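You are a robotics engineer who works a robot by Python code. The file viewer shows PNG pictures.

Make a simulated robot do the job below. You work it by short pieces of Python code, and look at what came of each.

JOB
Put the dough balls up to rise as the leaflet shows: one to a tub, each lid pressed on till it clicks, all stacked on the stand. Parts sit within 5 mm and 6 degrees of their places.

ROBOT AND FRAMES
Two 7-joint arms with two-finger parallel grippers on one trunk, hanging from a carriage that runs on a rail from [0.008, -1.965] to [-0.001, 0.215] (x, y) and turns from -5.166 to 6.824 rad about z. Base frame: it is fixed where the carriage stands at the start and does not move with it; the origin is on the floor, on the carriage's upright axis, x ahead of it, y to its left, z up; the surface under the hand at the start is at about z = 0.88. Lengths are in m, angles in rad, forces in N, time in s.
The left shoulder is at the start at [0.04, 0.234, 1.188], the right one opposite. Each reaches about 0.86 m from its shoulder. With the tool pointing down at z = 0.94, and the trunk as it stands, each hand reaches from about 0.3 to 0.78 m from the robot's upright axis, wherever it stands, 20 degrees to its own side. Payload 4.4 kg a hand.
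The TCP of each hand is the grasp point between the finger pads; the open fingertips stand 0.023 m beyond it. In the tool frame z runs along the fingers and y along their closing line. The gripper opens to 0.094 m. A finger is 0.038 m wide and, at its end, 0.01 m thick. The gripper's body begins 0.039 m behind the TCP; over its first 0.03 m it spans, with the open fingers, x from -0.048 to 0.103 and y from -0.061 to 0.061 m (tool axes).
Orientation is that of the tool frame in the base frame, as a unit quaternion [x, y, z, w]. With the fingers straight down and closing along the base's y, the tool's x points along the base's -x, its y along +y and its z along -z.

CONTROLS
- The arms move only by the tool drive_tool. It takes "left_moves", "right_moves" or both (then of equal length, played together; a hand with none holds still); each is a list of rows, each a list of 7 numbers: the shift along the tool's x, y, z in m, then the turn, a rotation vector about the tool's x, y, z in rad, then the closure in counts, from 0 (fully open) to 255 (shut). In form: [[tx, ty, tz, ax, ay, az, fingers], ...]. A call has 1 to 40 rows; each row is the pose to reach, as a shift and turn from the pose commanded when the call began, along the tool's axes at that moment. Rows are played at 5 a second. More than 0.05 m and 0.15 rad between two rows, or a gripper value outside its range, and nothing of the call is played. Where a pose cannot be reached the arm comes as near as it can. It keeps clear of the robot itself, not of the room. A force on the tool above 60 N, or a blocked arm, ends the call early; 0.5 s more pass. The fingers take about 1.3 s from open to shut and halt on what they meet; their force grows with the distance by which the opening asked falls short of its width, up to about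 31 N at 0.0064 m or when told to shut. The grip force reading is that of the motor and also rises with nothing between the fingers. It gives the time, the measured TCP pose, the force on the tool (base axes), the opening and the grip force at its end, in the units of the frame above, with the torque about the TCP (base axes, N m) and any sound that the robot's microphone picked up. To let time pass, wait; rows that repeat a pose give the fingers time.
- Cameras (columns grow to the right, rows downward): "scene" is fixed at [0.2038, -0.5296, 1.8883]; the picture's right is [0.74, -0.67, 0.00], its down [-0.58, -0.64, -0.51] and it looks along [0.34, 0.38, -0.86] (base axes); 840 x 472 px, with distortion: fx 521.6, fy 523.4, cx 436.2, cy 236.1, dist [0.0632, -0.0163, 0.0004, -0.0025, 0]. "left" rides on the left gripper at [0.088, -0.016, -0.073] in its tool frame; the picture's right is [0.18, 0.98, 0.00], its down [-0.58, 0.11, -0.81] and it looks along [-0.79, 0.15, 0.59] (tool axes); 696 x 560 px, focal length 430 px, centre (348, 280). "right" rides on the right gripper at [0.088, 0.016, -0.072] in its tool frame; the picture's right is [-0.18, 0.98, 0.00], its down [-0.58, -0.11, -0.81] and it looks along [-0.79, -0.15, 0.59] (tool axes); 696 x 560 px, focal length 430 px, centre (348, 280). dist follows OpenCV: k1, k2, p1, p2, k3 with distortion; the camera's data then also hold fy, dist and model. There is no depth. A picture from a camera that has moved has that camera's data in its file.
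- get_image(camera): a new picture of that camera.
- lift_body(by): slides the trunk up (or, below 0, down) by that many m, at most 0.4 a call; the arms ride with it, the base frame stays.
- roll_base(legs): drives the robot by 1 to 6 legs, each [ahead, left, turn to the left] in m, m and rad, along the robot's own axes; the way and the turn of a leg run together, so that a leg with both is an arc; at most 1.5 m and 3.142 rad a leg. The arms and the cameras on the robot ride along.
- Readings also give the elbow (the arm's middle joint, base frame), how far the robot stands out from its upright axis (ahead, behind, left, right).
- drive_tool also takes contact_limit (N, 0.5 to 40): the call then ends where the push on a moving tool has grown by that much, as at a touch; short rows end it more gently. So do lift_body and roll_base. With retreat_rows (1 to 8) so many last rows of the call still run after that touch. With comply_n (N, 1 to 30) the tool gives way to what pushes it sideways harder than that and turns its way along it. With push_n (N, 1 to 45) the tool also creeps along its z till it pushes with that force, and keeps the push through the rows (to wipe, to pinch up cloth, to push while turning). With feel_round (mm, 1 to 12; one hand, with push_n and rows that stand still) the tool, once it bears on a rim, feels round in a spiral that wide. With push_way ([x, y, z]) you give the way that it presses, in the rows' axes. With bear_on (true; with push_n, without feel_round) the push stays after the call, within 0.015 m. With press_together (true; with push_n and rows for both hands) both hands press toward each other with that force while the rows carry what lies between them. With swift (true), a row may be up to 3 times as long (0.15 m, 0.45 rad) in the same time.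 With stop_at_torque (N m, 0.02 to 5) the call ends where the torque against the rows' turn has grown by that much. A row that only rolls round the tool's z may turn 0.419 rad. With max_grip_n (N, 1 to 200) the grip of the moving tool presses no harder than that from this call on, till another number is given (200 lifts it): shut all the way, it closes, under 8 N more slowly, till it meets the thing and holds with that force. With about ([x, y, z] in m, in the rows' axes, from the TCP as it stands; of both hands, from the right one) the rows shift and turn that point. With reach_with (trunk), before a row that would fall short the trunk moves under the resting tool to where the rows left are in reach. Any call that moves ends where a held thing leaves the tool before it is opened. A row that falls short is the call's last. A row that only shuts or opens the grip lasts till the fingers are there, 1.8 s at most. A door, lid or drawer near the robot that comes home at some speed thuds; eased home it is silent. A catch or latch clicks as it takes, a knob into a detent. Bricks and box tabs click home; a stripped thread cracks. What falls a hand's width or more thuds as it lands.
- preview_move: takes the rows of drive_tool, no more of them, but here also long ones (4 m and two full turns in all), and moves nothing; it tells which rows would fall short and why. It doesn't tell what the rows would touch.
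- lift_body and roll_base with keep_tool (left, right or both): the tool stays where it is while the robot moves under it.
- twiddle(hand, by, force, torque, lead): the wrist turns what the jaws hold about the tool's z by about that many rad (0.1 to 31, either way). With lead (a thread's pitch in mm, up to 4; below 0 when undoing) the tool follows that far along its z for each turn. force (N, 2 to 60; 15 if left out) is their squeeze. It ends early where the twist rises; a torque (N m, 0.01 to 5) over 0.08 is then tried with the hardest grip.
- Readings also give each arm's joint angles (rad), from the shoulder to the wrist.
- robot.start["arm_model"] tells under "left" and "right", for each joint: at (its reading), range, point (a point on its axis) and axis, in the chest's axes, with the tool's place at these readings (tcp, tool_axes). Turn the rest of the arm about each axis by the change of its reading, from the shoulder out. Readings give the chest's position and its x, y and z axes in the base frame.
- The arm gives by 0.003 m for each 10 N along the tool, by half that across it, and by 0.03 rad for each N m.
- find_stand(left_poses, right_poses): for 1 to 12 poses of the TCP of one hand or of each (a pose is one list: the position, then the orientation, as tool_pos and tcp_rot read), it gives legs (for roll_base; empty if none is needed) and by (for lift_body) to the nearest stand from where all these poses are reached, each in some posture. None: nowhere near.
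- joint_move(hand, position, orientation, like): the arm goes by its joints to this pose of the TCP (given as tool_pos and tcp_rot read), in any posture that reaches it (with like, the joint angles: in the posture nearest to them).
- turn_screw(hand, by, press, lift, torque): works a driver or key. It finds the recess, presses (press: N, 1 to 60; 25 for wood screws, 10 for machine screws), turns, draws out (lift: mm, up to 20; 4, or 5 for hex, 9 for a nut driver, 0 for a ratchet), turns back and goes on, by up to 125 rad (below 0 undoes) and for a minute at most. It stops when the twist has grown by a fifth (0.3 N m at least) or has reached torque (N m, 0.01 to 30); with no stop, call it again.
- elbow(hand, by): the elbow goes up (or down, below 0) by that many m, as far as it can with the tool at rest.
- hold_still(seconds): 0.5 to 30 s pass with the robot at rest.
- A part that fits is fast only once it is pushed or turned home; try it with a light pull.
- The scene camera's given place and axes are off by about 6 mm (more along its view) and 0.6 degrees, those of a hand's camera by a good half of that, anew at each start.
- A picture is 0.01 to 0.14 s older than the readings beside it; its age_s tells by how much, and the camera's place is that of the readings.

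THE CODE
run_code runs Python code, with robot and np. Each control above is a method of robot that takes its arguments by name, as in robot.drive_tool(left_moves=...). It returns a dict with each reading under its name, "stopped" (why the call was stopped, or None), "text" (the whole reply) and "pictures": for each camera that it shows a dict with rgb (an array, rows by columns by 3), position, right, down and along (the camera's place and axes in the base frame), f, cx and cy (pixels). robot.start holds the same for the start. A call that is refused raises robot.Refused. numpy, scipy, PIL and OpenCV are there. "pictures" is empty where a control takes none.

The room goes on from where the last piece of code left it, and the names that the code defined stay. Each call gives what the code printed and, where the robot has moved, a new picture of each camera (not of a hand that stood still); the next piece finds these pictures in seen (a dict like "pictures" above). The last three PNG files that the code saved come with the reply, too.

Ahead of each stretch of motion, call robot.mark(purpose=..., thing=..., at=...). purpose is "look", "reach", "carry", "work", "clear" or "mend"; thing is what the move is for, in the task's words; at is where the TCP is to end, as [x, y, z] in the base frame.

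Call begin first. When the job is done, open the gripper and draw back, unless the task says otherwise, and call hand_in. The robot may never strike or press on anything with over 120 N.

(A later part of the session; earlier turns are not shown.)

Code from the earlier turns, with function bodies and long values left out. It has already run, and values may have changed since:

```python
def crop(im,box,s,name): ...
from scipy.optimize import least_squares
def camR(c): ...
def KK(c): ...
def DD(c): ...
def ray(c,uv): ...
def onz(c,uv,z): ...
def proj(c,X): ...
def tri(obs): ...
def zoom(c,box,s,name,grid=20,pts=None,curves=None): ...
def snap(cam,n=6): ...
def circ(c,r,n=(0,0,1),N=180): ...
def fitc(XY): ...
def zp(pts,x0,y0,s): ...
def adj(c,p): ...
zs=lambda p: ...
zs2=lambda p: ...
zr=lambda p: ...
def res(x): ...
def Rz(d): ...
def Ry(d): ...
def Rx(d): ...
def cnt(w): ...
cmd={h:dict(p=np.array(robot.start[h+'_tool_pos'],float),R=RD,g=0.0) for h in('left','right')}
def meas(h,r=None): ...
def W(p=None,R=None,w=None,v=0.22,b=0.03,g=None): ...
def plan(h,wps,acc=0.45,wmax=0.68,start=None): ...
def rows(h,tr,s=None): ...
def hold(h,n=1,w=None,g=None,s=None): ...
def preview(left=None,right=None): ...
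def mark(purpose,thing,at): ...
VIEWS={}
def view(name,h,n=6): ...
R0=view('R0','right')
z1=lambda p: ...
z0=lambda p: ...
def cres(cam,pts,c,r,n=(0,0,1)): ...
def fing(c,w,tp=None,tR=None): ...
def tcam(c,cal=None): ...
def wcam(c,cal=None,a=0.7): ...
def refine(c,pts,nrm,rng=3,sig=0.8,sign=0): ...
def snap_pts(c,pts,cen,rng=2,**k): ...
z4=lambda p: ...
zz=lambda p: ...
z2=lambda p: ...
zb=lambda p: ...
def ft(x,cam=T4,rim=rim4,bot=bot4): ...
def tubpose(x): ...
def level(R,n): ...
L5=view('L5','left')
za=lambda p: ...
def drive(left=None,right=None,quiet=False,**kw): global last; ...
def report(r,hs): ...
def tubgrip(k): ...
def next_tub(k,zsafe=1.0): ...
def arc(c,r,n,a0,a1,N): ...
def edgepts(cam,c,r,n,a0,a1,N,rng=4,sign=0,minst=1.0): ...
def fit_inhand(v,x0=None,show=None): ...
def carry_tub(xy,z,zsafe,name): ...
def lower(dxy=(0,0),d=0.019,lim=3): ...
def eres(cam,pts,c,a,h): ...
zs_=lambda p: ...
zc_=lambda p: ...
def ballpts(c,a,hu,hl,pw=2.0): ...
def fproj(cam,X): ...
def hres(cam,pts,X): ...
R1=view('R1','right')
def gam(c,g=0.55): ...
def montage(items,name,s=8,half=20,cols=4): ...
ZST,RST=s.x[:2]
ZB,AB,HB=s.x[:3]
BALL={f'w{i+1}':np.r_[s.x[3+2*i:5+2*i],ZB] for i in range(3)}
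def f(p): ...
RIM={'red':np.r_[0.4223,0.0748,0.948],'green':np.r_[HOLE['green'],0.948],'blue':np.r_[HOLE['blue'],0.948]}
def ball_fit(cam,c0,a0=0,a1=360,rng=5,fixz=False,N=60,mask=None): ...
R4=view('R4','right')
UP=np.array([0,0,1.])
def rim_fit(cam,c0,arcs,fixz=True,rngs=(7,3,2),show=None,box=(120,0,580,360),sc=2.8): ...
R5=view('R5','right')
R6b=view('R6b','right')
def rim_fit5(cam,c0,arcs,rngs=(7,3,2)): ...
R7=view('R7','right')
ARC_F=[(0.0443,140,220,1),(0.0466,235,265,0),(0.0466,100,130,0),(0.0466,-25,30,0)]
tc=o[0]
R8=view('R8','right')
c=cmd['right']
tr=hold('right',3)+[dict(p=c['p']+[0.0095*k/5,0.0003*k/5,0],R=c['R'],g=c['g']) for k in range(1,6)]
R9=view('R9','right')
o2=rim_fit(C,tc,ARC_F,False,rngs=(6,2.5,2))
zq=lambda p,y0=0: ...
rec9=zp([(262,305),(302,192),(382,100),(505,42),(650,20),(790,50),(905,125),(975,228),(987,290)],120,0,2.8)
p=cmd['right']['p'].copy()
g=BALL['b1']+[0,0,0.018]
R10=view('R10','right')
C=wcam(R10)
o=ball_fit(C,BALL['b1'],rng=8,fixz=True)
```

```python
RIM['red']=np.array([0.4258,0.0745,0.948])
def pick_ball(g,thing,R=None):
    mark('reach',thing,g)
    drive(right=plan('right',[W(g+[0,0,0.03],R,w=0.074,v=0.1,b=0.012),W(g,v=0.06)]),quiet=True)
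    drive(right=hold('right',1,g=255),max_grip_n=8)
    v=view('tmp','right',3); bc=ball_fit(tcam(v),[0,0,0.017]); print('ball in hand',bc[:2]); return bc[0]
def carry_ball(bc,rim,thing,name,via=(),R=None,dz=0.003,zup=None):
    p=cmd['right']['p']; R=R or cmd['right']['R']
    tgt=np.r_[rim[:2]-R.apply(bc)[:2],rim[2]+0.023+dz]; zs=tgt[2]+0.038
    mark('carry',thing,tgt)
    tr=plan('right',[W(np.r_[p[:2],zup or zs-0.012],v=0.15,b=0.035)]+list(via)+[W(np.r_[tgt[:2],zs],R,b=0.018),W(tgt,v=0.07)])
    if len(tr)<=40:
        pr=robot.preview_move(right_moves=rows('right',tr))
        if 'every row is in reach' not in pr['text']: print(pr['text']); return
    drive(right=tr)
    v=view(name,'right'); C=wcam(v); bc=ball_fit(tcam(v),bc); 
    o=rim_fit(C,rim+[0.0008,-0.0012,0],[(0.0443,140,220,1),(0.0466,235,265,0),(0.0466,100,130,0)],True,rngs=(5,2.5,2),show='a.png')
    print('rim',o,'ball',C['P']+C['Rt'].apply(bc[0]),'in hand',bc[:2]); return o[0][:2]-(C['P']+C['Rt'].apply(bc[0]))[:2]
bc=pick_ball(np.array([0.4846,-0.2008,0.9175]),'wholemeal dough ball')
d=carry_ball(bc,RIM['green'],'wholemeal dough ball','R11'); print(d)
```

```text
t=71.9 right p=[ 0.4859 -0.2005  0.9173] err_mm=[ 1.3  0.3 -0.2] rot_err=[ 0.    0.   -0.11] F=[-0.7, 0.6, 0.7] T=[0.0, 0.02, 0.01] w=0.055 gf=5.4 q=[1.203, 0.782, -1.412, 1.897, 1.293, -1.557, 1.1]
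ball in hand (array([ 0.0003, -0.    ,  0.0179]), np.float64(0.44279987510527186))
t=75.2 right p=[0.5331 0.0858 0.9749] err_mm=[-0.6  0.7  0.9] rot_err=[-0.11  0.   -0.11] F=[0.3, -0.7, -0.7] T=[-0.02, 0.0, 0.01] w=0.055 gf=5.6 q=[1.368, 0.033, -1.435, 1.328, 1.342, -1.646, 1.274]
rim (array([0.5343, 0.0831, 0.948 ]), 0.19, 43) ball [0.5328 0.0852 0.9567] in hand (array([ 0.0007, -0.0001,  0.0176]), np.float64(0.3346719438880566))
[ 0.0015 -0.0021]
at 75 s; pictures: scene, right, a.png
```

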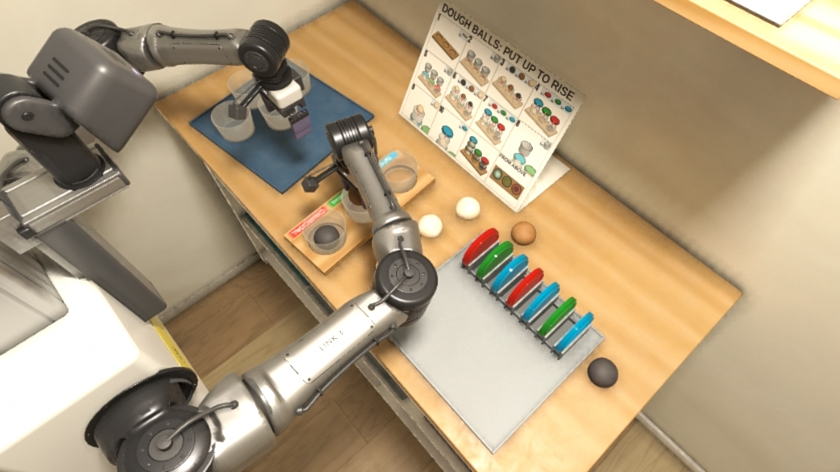

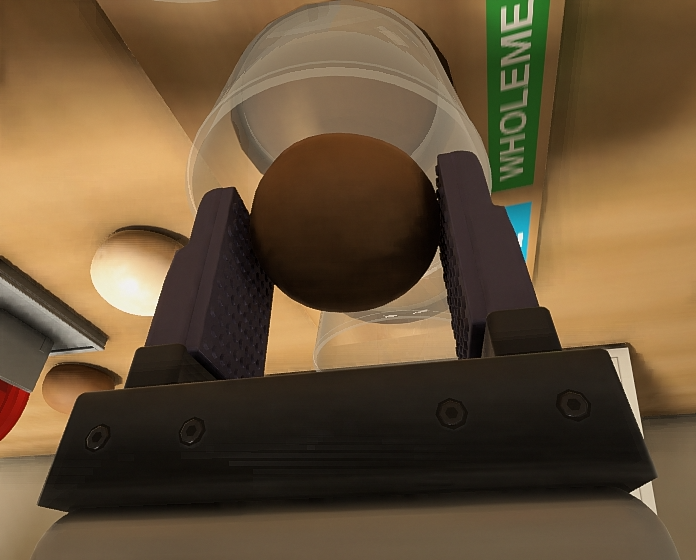

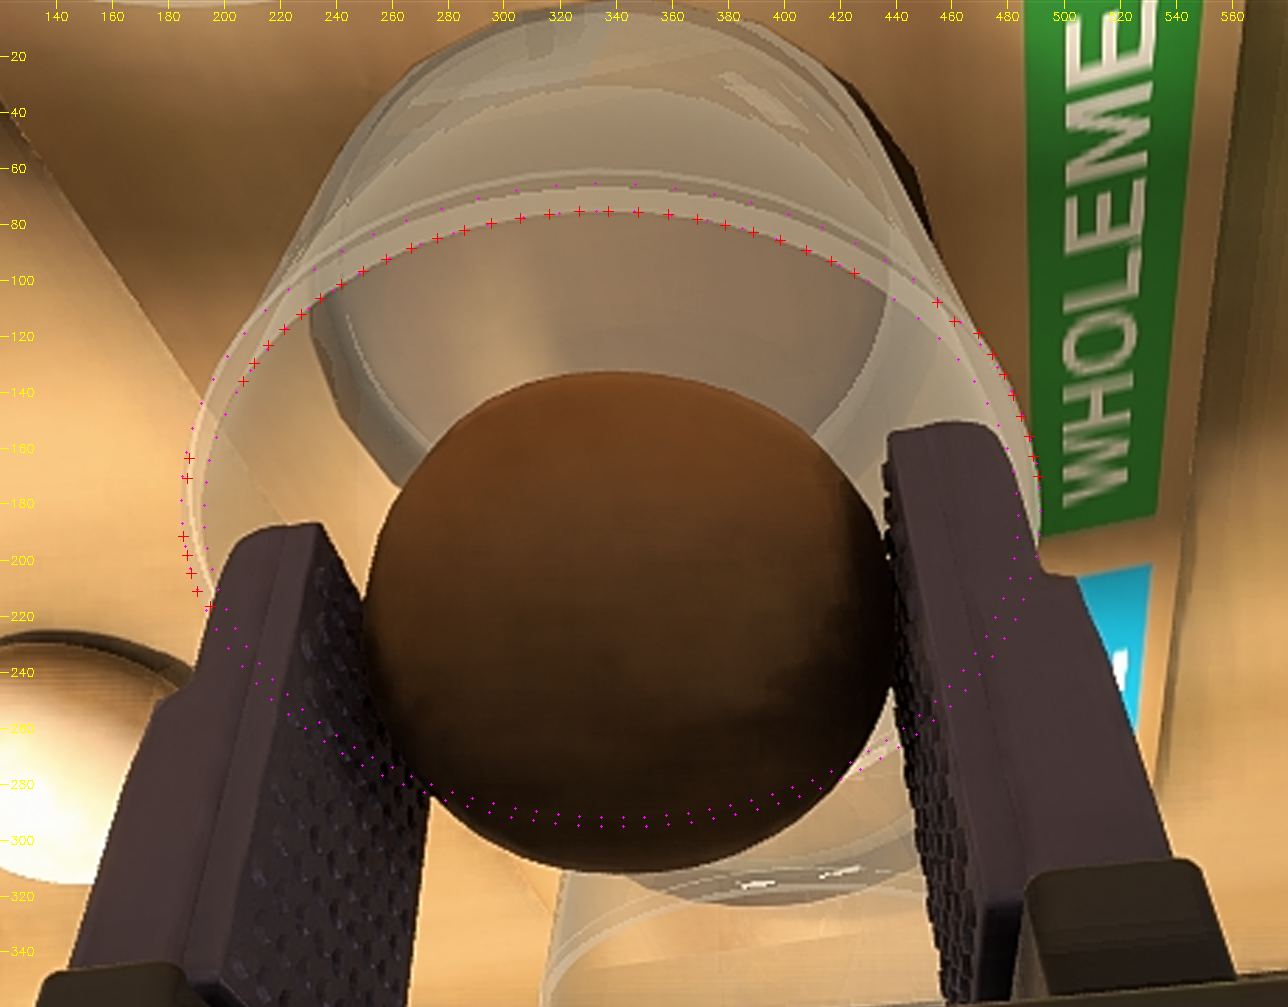

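```python
RO=np.array([0.001,-0.0017,0])
def release_ball(d,rim,thing,name):
    c=cmd['right']; p=c['p']+np.r_[d,0] if np.linalg.norm(d)>0.0012 else c['p']
    if np.linalg.norm(d)>0.0012: drive(right=[dict(p=p,R=c['R'],g=c['g'])],quiet=True)
    mark('clear',thing,p)
    drive(right=hold('right',1,w=0.078))
    return check_ball(rim,name)
def check_ball(rim,name):
    v=view(name,'right'); C=wcam(v)
    o2=rim_fit(C,rim+RO,ARC_F,False,rngs=(6,2.5,2)); 
    best=None
    for dx in (-0.008,-0.004,0,0.004,0.008):
        for dy in (-0.006,0,0.006):
            try:
                o=ball_fit(C,o2[0]+[dx,dy,-0.043],185,355,rng=6,fixz=True); 
            except Exception: continue
            e=o[2]; sc=(np.abs(eres(C,e,o[0],AB,HB))<1).sum()
            if best is None or sc>best[0]: best=(sc,o)
    o=best[1]; print('rim',o2,'ball',o[:2],'ball-tub mm',np.round((o[0]-o2[0])[:2]*1e3,1))
    zoom(gam(v,.8),(120,0,580,380),2.8,'a.png',curves=[proj(C,circ(o2[0],0.0466,N=90))],pts=o[2]); return o2[0],o[0]
tc,bcw=release_ball(d,RIM['green'],'wholemeal dough ball','R12')
```

```text
t=76.4 right p=[0.5341 0.0843 0.9758] err_mm=[-1.1  1.3  1.8] rot_err=[ 0.    0.   -0.11] F=[0.3, 0.0, 0.2] T=[-0.01, 0.01, 0.01] w=0.078 gf=0.1 q=[1.368, 0.037, -1.433, 1.326, 1.342, -1.648, 1.269]
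rim (array([0.5343, 0.0829, 0.9479]), 0.19, 58) ball (array([0.5359, 0.0831, 0.9049]), np.float64(0.2675099714778481)) ball-tub mm [1.6 0.1]
at 76 s; pictures: scene, right, a.png
```

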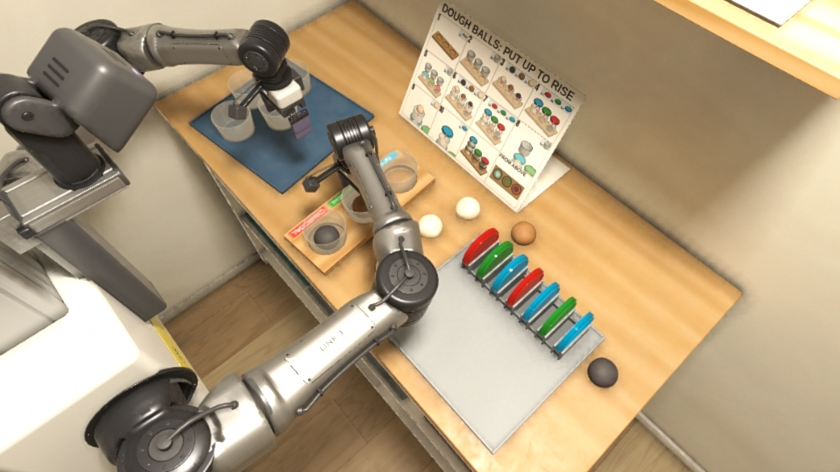

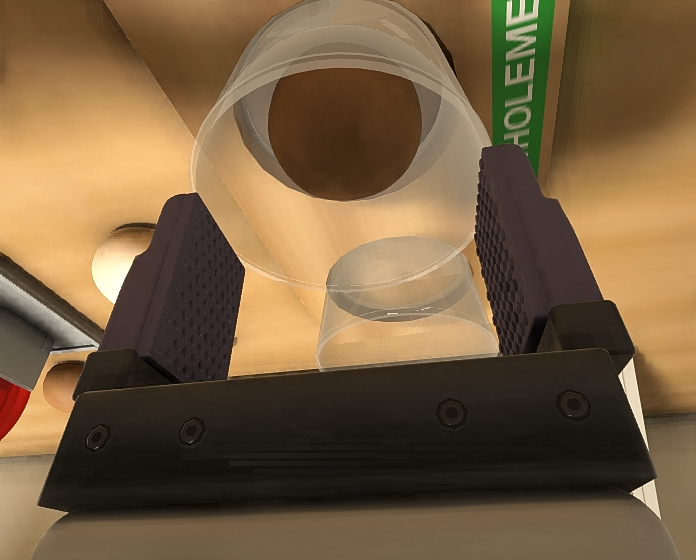

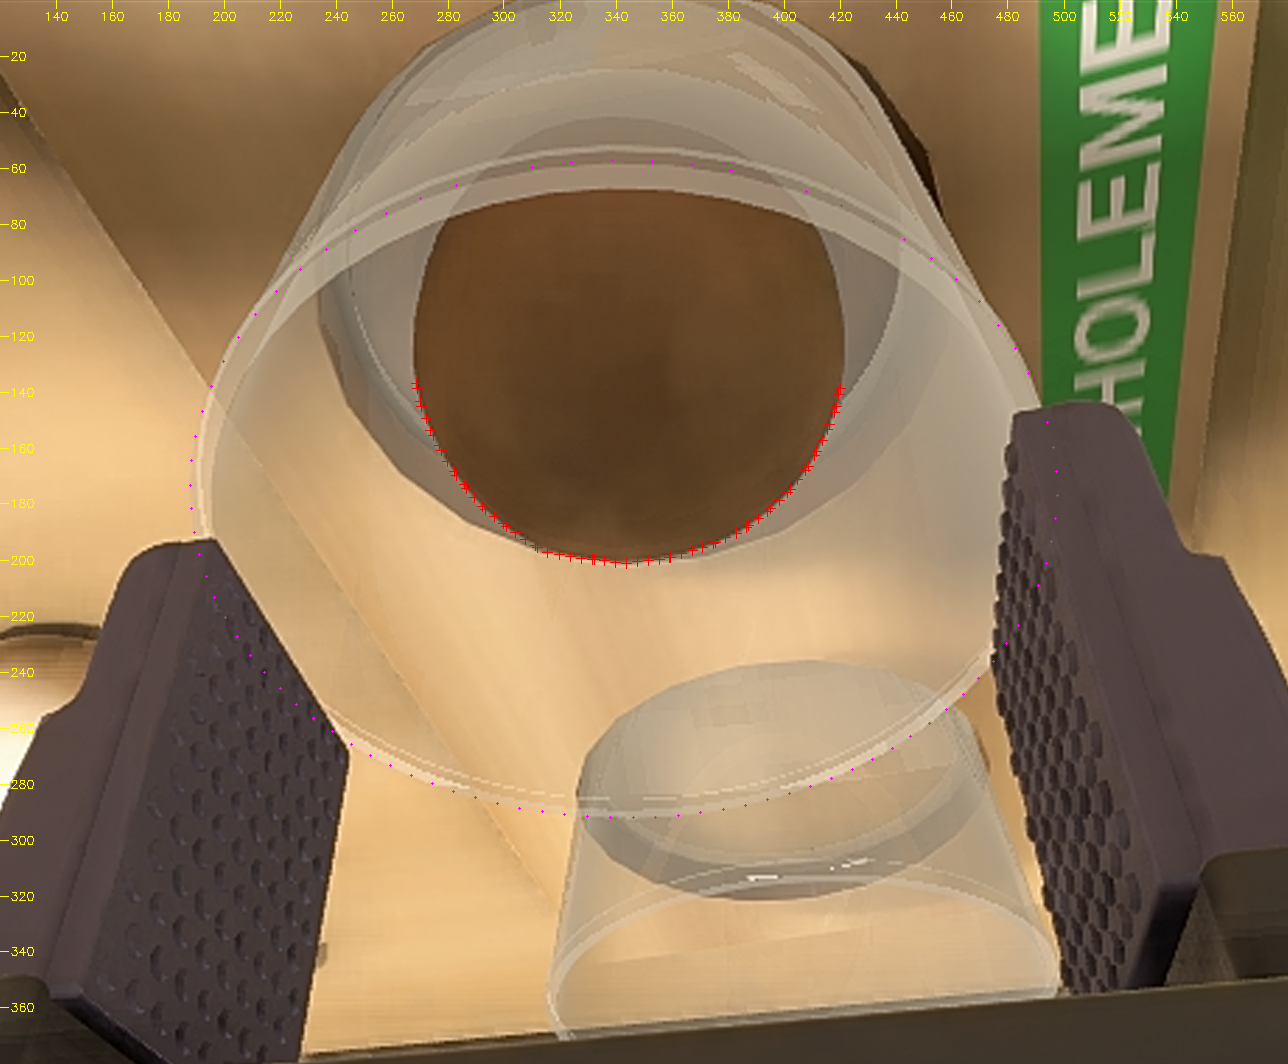

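```python
RIM['green']=tc-RO
p=cmd['right']['p'].copy(); g=BALL['w2']+RO+[0,0,0.0175]; print(g)
mark('reach','white dough ball',g)
drive(right=plan('right',[W(p+[0,-0.003,0.025],v=0.1,b=0.015),W(g+[-0.006,0,0.085],b=0.025),W(g+[-0.003,0,0.05],w=0.074,v=0.12)]))
R13=view('R13','right'); C=wcam(R13)
o=ball_fit(C,BALL['w2']+RO,rng=6,fixz=True); o3=ball_fit(C,o[0]); print(o[:2],o3[:2])
zoom(R13,(0,0,696,400),2,'a.png',pts=o[2])
```

```text
[ 0.6154 -0.0508  0.9098]
t=78.7 right p=[ 0.6133 -0.0513  0.9586] err_mm=[ 0.9 -0.5 -1.2] rot_err=[0. 0. 0.] F=[-0.1, 0.1, -0.6] T=[0.0, -0.01, 0.02] w=0.075 gf=0.0 q=[1.363, 0.262, -1.407, 1.25, 1.347, -1.609, 0.967]
(array([ 0.6141, -0.0491,  0.8923]), np.float64(0.362219150352577)) (array([ 0.6152, -0.0495,  0.89  ]), np.float64(0.6429551895131926))
at 79 s; pictures: scene, right, a.png
```

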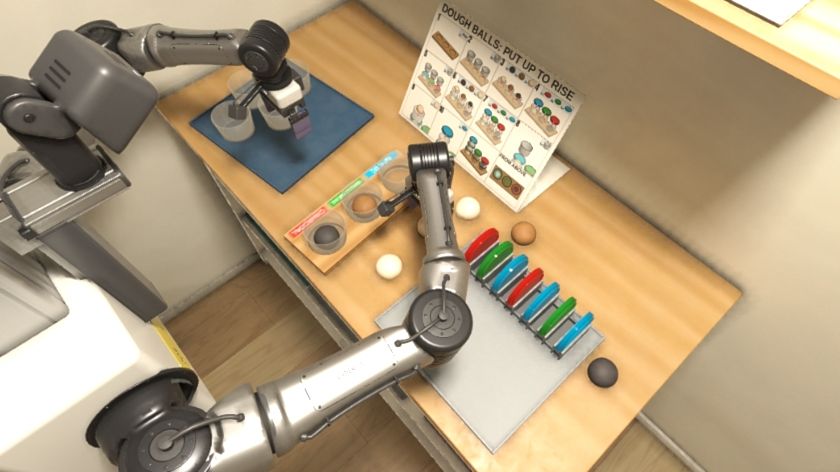

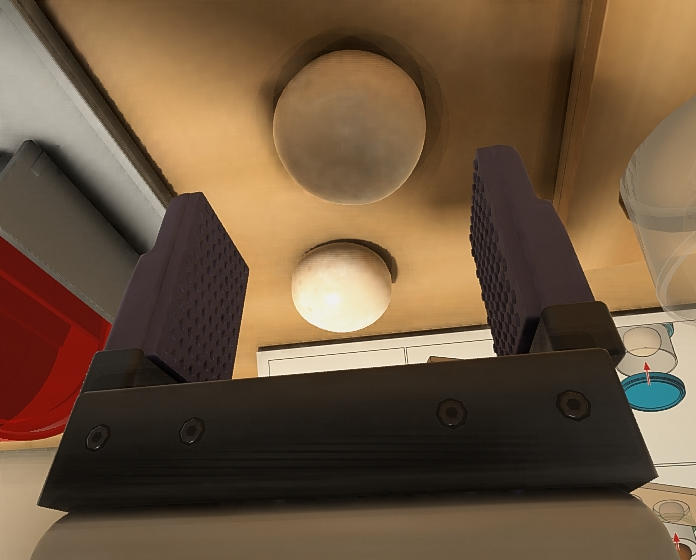

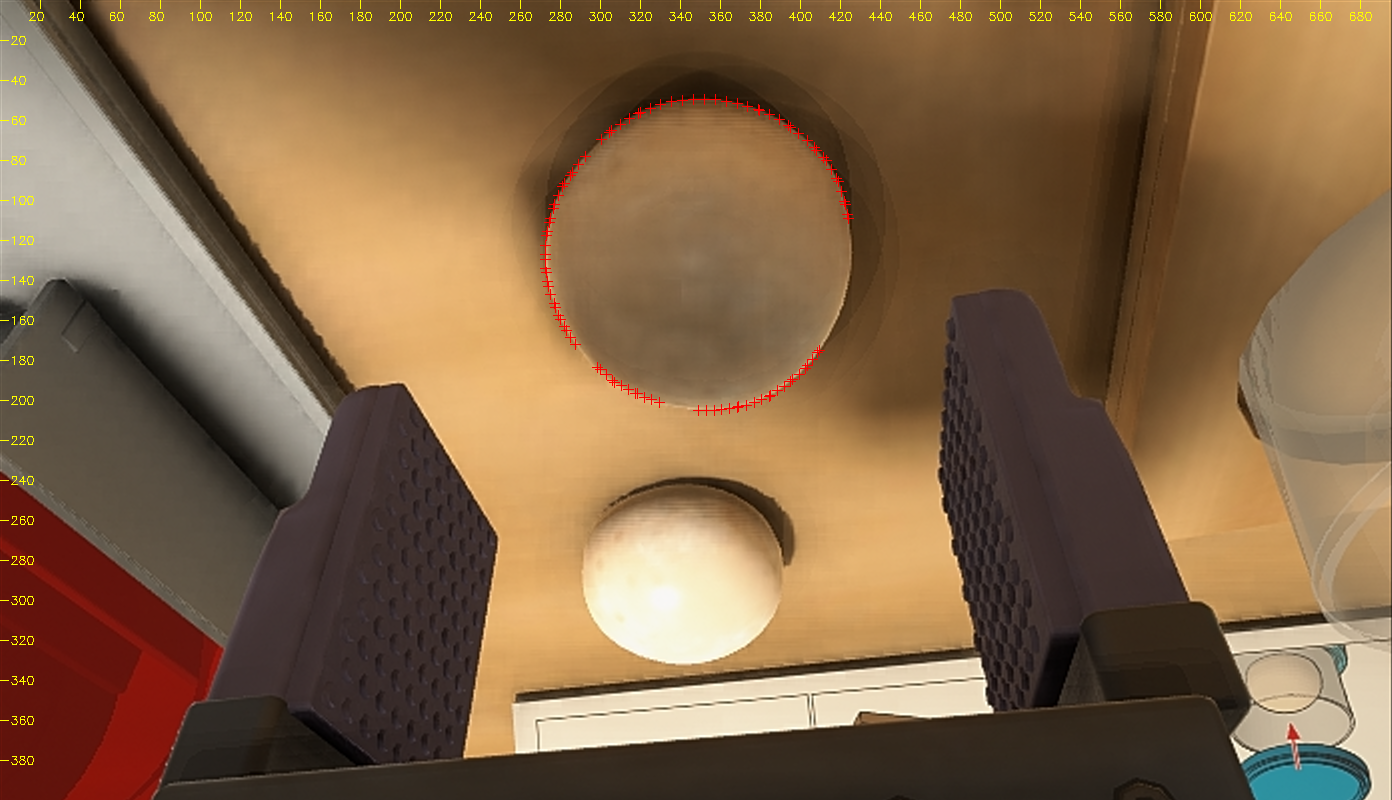

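```python
def pick_ball(g,thing,R=None,h=0.025):
    mark('reach',thing,g)
    drive(right=plan('right',[W(g+[0,0,h],R,w=0.074,v=0.1,b=0.01),W(g,v=0.06)]),quiet=True)
    drive(right=hold('right',1,g=255),max_grip_n=8)
    v=view('tmp','right',3); bc=ball_fit(tcam(v),[0,0,0.017]); print('ball in hand',bc[:2]); return bc[0]
bc=pick_ball(np.array([0.6144,-0.0493,0.9092]),'white dough ball')
d=carry_ball(bc,RIM['blue']+RO,'white dough ball','R14',zup=1.005); print(d)
```

```text
t=82.2 right p=[ 0.6134 -0.0505  0.9093] err_mm=[-1.  -1.2  0.1] rot_err=[ 0.    0.11 -0.11] F=[0.3, 0.4, -1.3] T=[-0.01, -0.02, 0.0] w=0.0551 gf=7.9 q=[1.3, 0.241, -1.447, 1.194, 1.307, -1.525, 0.942]
ball in hand (array([-0.0009, -0.0001,  0.0177]), np.float64(0.667536412222945))
t=85.0 right p=[0.6418 0.0945 0.9743] err_mm=[-2.6  1.7  0.3] rot_err=[ 0.    0.11 -0.11] F=[-0.7, 0.2, -0.4] T=[0.01, 0.01, 0.0] w=0.0551 gf=8.0 q=[1.426, -0.234, -1.386, 0.572, 1.312, -1.569, 0.794]
rim (array([0.6466, 0.092 , 0.948 ]), 0.79, 22) ball [0.6443 0.0932 0.9566] in hand (array([-0.0008, -0.0001,  0.0175]), np.float64(0.625932278921844))
[ 0.0023 -0.0013]
at 85 s; pictures: scene, right, a.png
```

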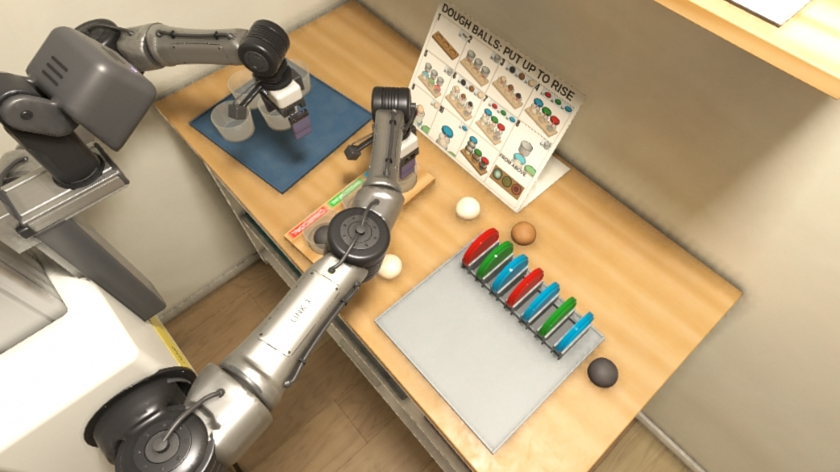

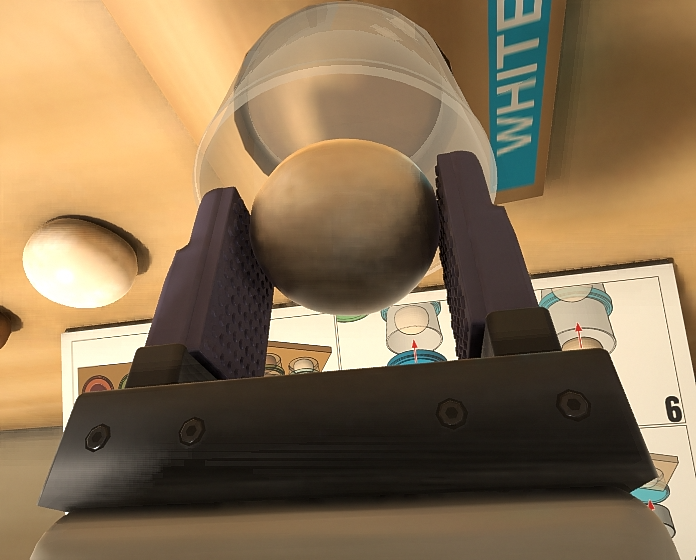

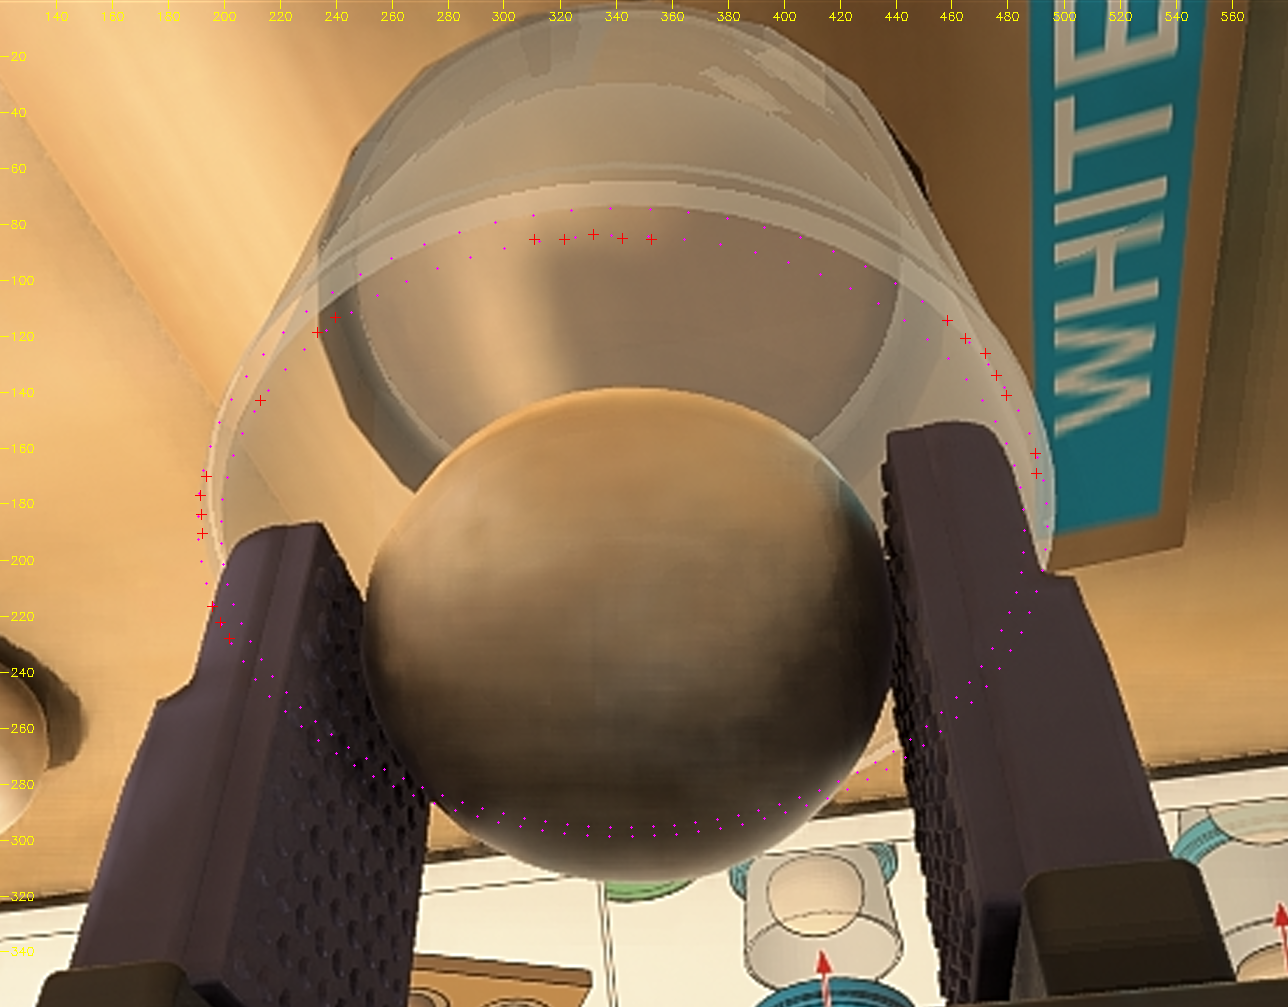

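```python
rim_fit1=rim_fit
def rim_fit(cam,c0,arcs,fixz=True,rngs=None,show=None,box=(120,0,580,360),sc=2.8,span=0.0045):
    best=None
    for dx in np.arange(-span,span+1e-6,0.0015):
        for dy in np.arange(-span,span+1e-6,0.0015):
            c=np.array(c0)+[dx,dy,0]
            try:
                o=rim_fit1(cam,c,arcs,True,rngs=(3.5,2))
            except Exception: continue
            E=[(edgepts(cam,o[0],r,UP,a0,a1,max(6,int(abs(a1-a0)/3)),2,sg,2.0),r) for r,a0,a1,sg in arcs]
            k=sum((np.abs(cres(cam,e,o[0],r))<0.8).sum() for e,r in E if len(e))
            if best is None or k>best[0]: best=(k,o[0])
    return rim_fit1(cam,best[1],arcs,fixz,rngs=(2.5,2),show=show,box=box,sc=sc)
C=wcam(VIEWS['R14'])
o=rim_fit(C,RIM['blue']+RO,[(0.0443,140,220,1),(0.0466,235,265,0),(0.0466,100,130,0)],True,show='b.png'); print(o)
d=o[0][:2]-np.array([0.6443,0.0932]); print(d)
assert o[1]<0.35 and np.linalg.norm(d)<0.004
tc,bcw=release_ball(d,o[0]-RO,'white dough ball','R15')
```

```text
(array([0.6442, 0.0932, 0.948 ]), 0.25, 43)
[-0.0001 -0.    ]
t=85.9 right p=[0.6417 0.0942 0.9742] err_mm=[-2.7  1.4  0.2] rot_err=[ 0.    0.11 -0.11] F=[0.0, 0.4, 0.4] T=[0.01, -0.01, 0.05] w=0.078 gf=0.1 q=[1.426, -0.234, -1.386, 0.572, 1.312, -1.569, 0.794]
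rim (array([0.6414, 0.0938, 0.9478]), 0.38, 52) ball (array([0.6454, 0.0927, 0.9048]), np.float64(0.4702759925842504)) ball-tub mm [ 4.  -1.1]
at 86 s; pictures: scene, right, b.png, a.png
```

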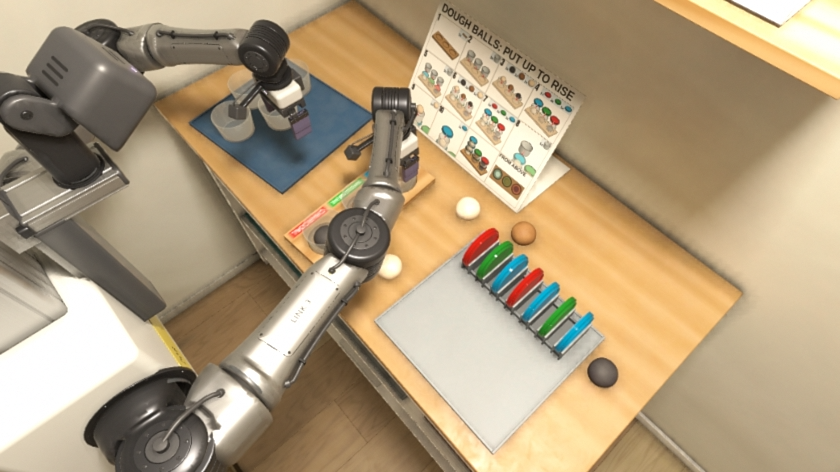

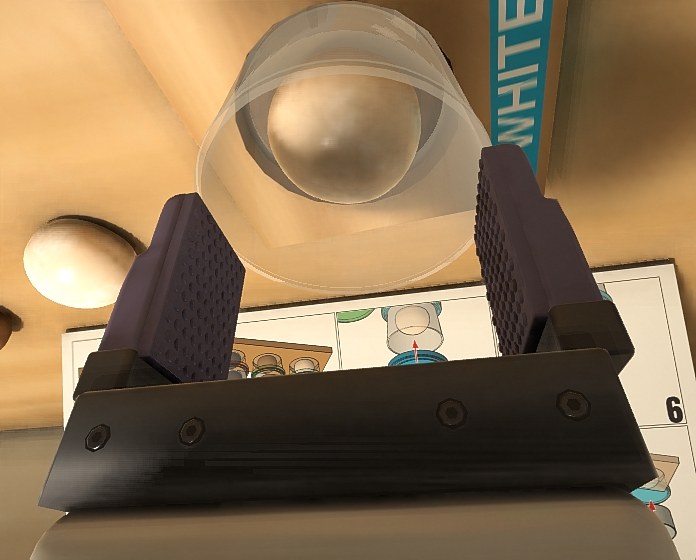

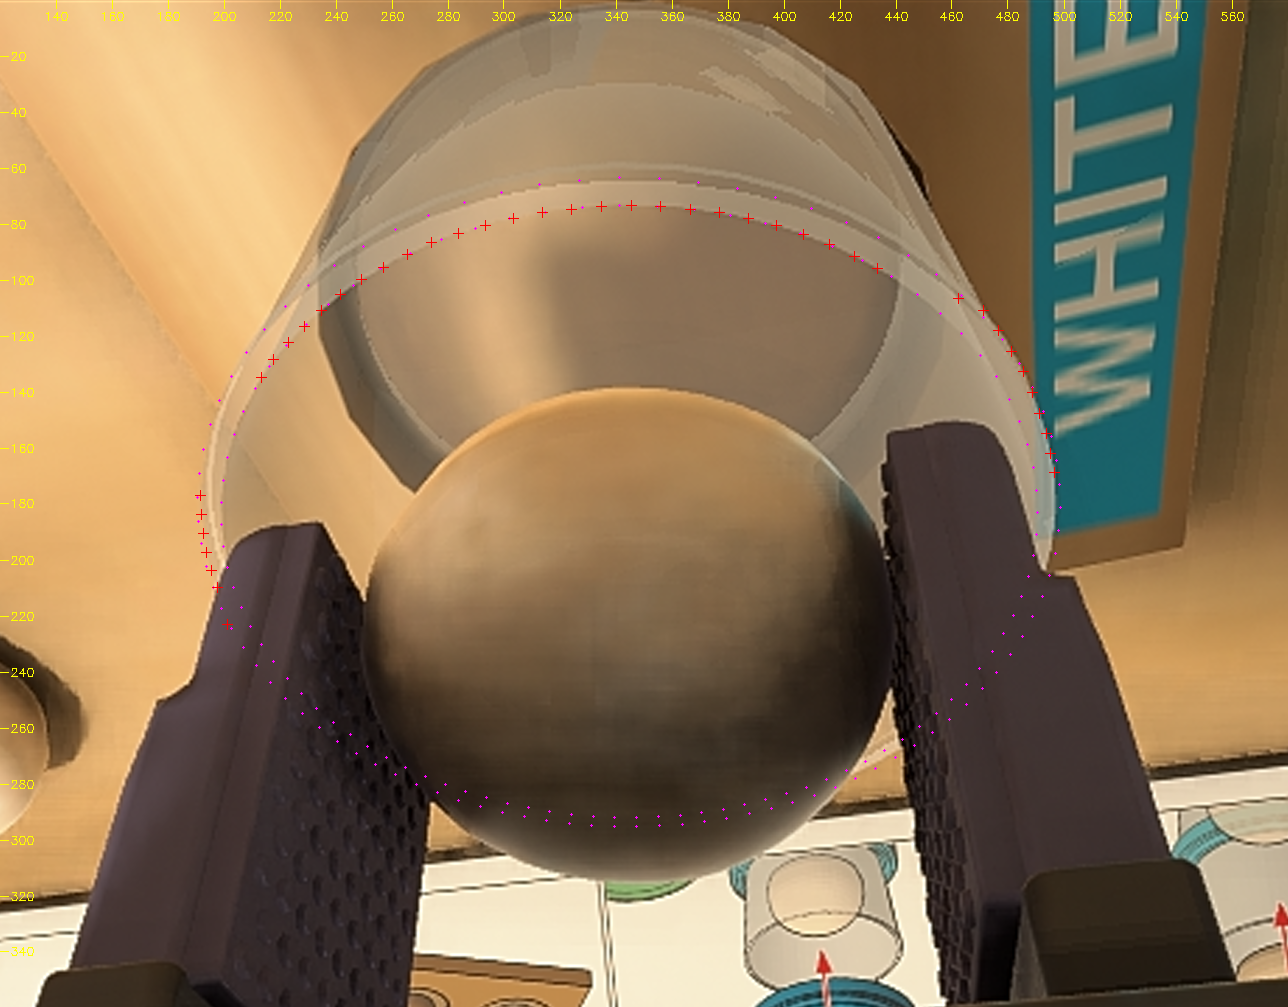

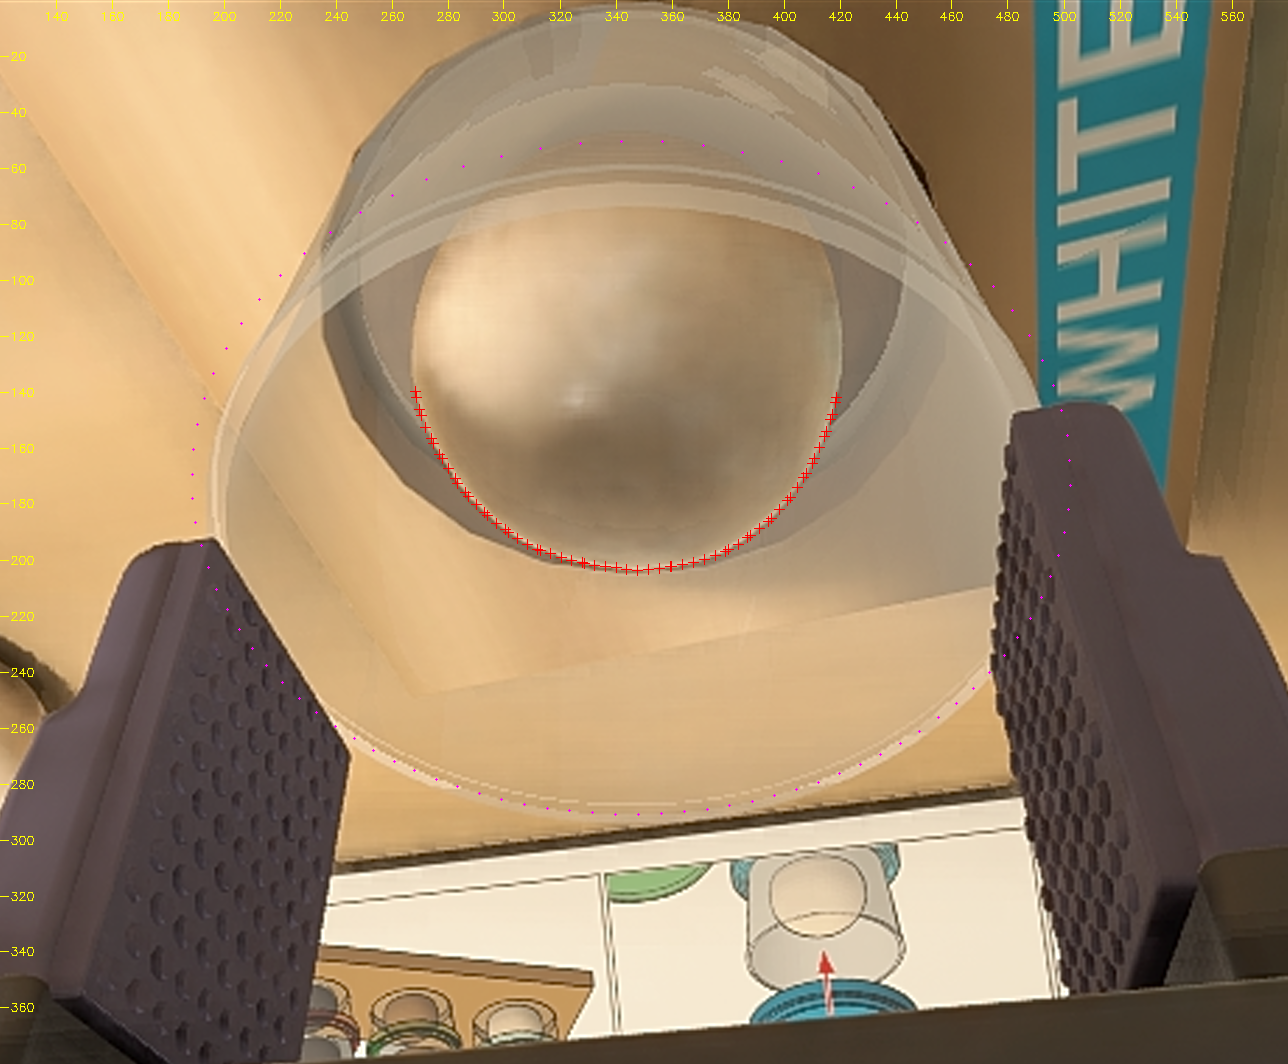

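```python
RIM['blue']=np.array([0.6442,0.0944,0.948])
zoom(R10,(240,260,460,390),6,'a.png',grid=10)
zoom(R10,(0,300,130,490),5.5,'b.png',grid=10)
zoom(R4,(0,330,110,500),6,'c.png',grid=10)
zr=lambda p:zp([p],255,105,6)[0]; zr2=lambda p:zp([p],420,50,5)[0]; z10=lambda p:zp([p],0,0,2)[0]; z1r=lambda p:zp([p],330,280,3.5)[0]
A,B,D=wcam(R0),wcam(R10),wcam(R1)
print(tri([(A,zr((82,263))),(D,z1r((131,297))),(B,z10((33,730)))]))
print(tri([(A,zr((228,240))),(D,z1r((218,290))),(B,z10((86,727)))]))
print(tri([(A,zr2((997,195))),(B,z10((801,656)))]))
print(tri([(A,zr2((670,250))),(B,z10((658,672)))]))
print(tri([(A,zr2((362,305))),(B,z10((521,685)))]))
```

```text
(array([ 0.5973, -0.4441,  0.9271]), [array([0.2625, 0.3926]), array([ 0.0458, -0.9095]), array([-0.6353,  0.704 ])])
(array([ 0.5976, -0.4246,  0.9272]), [array([0.2463, 0.6493]), array([ 0.2023, -0.6127]), array([-0.7675,  0.0865])])
(array([ 0.5954, -0.1921,  0.9279]), [array([0.0373, 0.0269]), array([-0.0407, -0.0376])])
(array([ 0.5961, -0.2341,  0.9276]), [array([0.6597, 0.5885]), array([-0.7636, -0.7451])])
(array([ 0.5968, -0.276 ,  0.9273]), [array([0.4355, 0.4575]), array([-0.5392, -0.5339])])
at 86 s; pictures: a.png, b.png, c.png
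```

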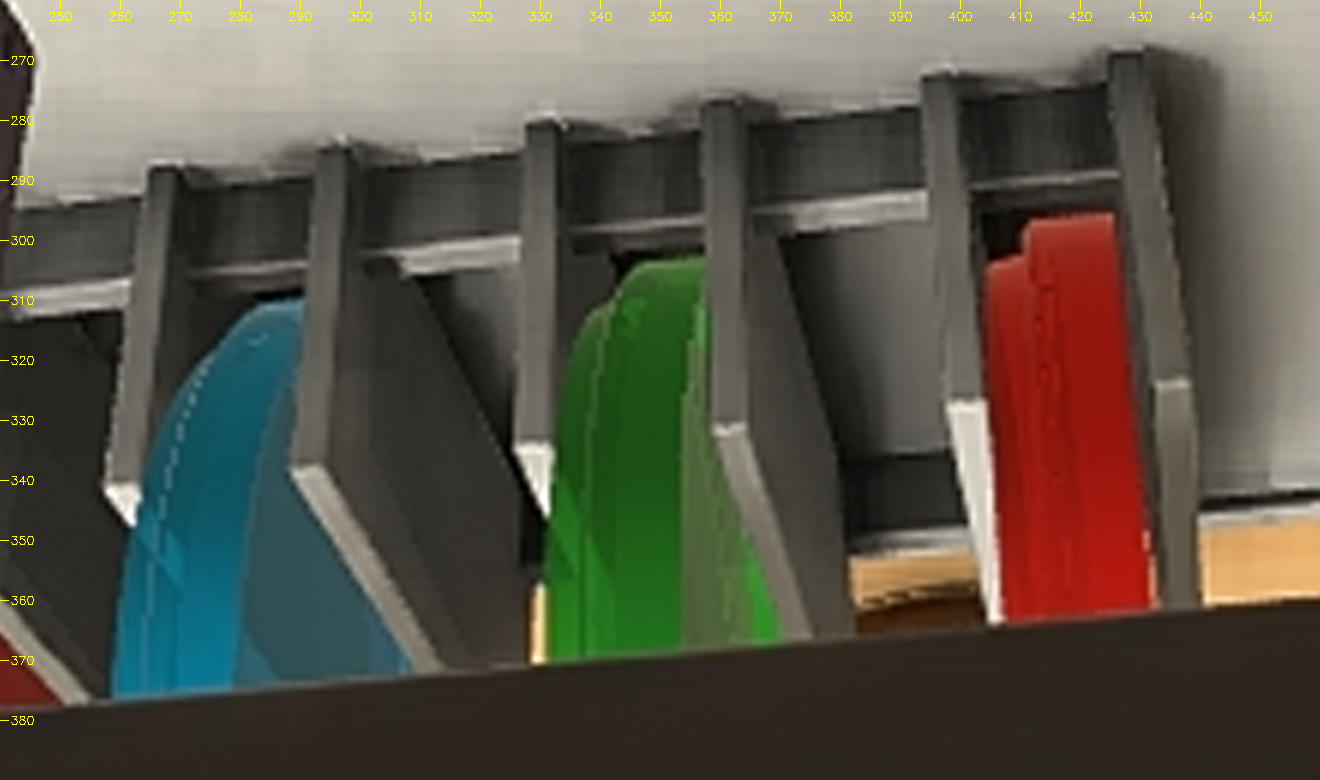

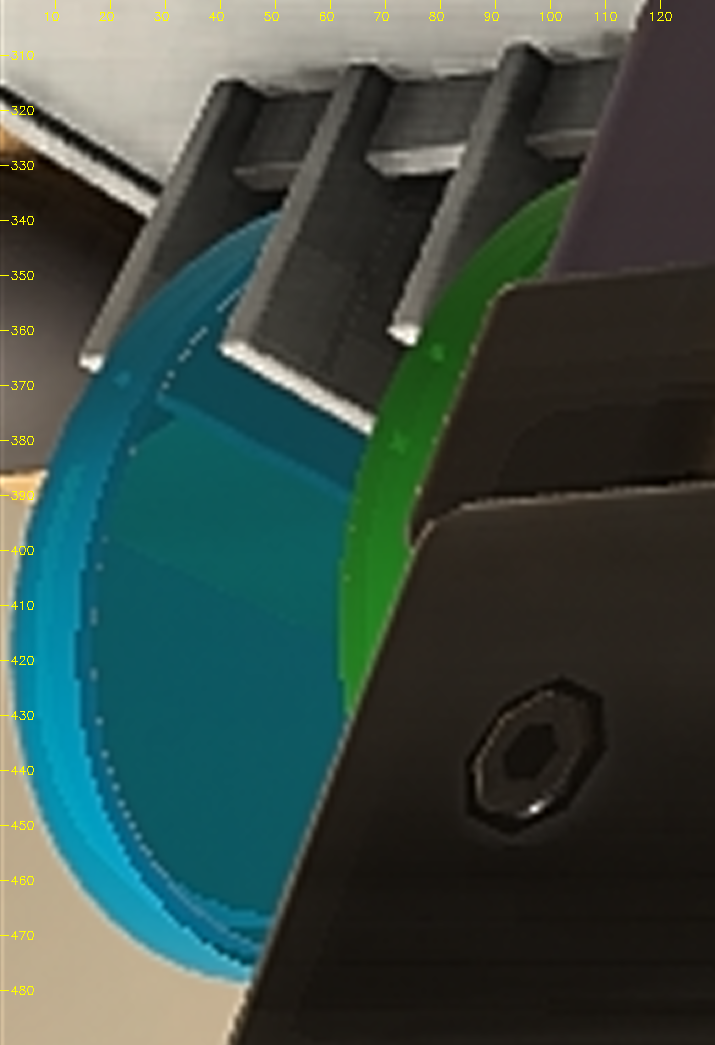

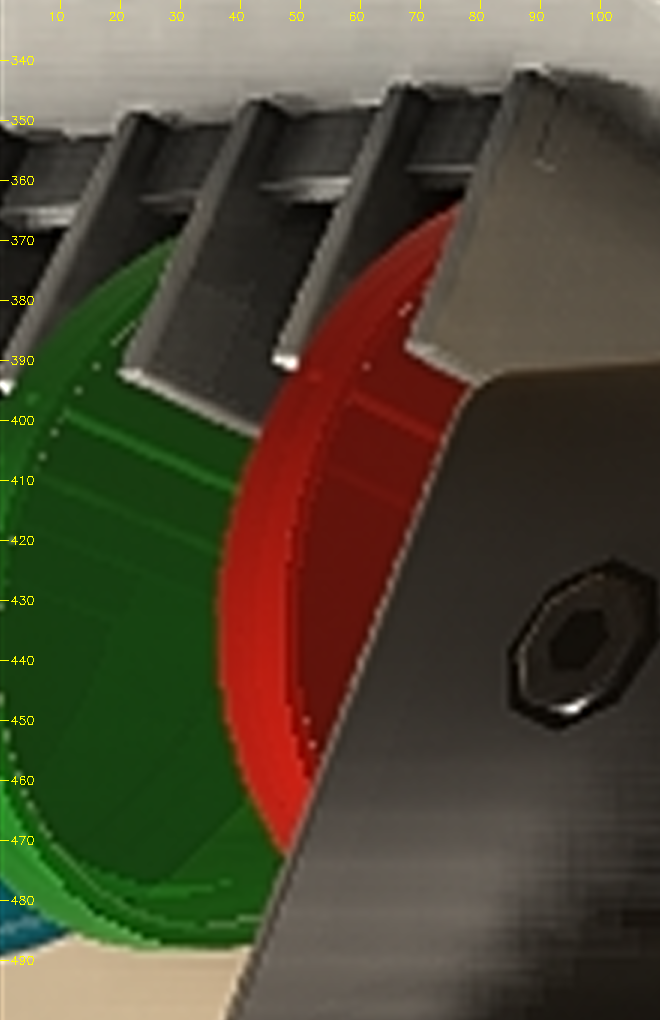

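```python
NY=np.array([np.sin(np.radians(0.5)),-np.cos(np.radians(0.5)),0])   # lid's top normal in the rack
def lid_hres(cam,pts,c,n,Rs,hs,Rr,hr,part):
    if part=='s': X=np.r_[circ(c,Rs,n,240),circ(c+n*hs,Rs,n,240)]
    else: X=np.r_[circ(c+n*hs,Rr,n,240),circ(c+n*(hs+hr),Rr,n,240)]
    return hres(cam,np.array(pts),X)
Z=lambda p,x0,y0,s:zp(p,x0,y0,s)
LO=[(R0,2,'s',Z([(820,80),(860,832),(905,831),(925,800),(905,560),(885,370),(860,160)],255,105,6)),
    (R0,2,'r',Z([(760,122),(835,811),(800,690),(775,520),(757,350),(747,200)],255,105,6)),
    (R0,0,'s',Z([(175,196),(270,913),(350,885),(374,760)],255,105,6)),
    (R0,0,'r',Z([(79,400),(90,560),(120,700),(165,825),(205,875)],255,105,6)),
    (R0,3,'s',Z([(130,290),(180,936),(226,780),(222,600),(205,430)],420,50,5)),
    (R0,3,'r',Z([(130,915),(100,820),(90,720)],420,50,5)),
    (R0,6,'s',Z([(1075,132),(1160,172),(1210,290),(1226,440),(1205,610),(1150,750),(1070,815),(1000,829)],420,50,5)),
    (R10,6,'s',Z([(1070,216)],240,260,6)),(R10,6,'r',Z([(1005,257)],240,260,6)),
    (R10,0,'s',Z([(270,215),(190,262),(215,981),(130,955)],0,300,5.5)),
    (R10,0,'r',Z([(10,640),(20,760),(25,545)],0,300,5.5)),
    (R4,6,'s',Z([(455,207),(380,260),(310,350)],0,330,6)),(R4,5,'s',Z([(200,949),(100,935),(170,240)],0,330,6))]
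def f(x):
    Rs,hs,Rr,hr,xc,zc=x[:6]; out=[]
    for v,i,part,p in LO:
        c=np.array([xc-0.0084*0.042*(i-3),x[6]+0.042*i+x[7+i],zc]); out+=list(lid_hres(wcam(v),p,c,NY,Rs,hs,Rr,hr,part))
    return np.r_[out,x[7:]/0.001]
s=least_squares(f,np.r_[0.049,0.009,0.045,0.005,0.648,0.936,-0.428,np.zeros(7)],x_scale=.01,diff_step=None); print(s.x,np.round(s.fun,1))
LM=s.x.copy()
cu=[]
for i in range(7):
    c=np.array([LM[4]-0.0084*0.042*(i-3),LM[6]+0.042*i+LM[7+i],LM[5]]); cu+=[proj(wcam(R0),circ(c,LM[0],NY,60)),proj(wcam(R0),circ(c+NY*(LM[1]+LM[3]),LM[2],NY,60))]
zoom(R0,(250,50,690,270),3,'a.png',curves=cu)
```

```text
[ 0.0494  0.0084  0.0453  0.0049  0.6415  0.937  -0.4289 -0.0008  0.     -0.0001  0.0002  0.      0.0004  0.0003] [ 0.6  1.4 -0.3 -0.6  1.   1.5  1.7  1.  -0.2  0.9  0.9  0.4 -0.5  0.4 -0.6 -0.6  0.4 -0.4  0.1  0.3  0.7 -0.3  1.3  0.1 -1.5 -0.1  1.1 -0.4  0.1 -0.9 -0.1
  1.8  0.3 -1.1 -1.9 -1.3 -0.5  0.5  0.1  0.9  0.2  0.1  0.2  2.5 -0.7  0.3 -1.2 -1.4 -1.7 -2.1  0.9  0.1 -1.1 -0.8  0.  -0.1  0.2  0.   0.4  0.3]
at 86 s; pictures: a.png
```

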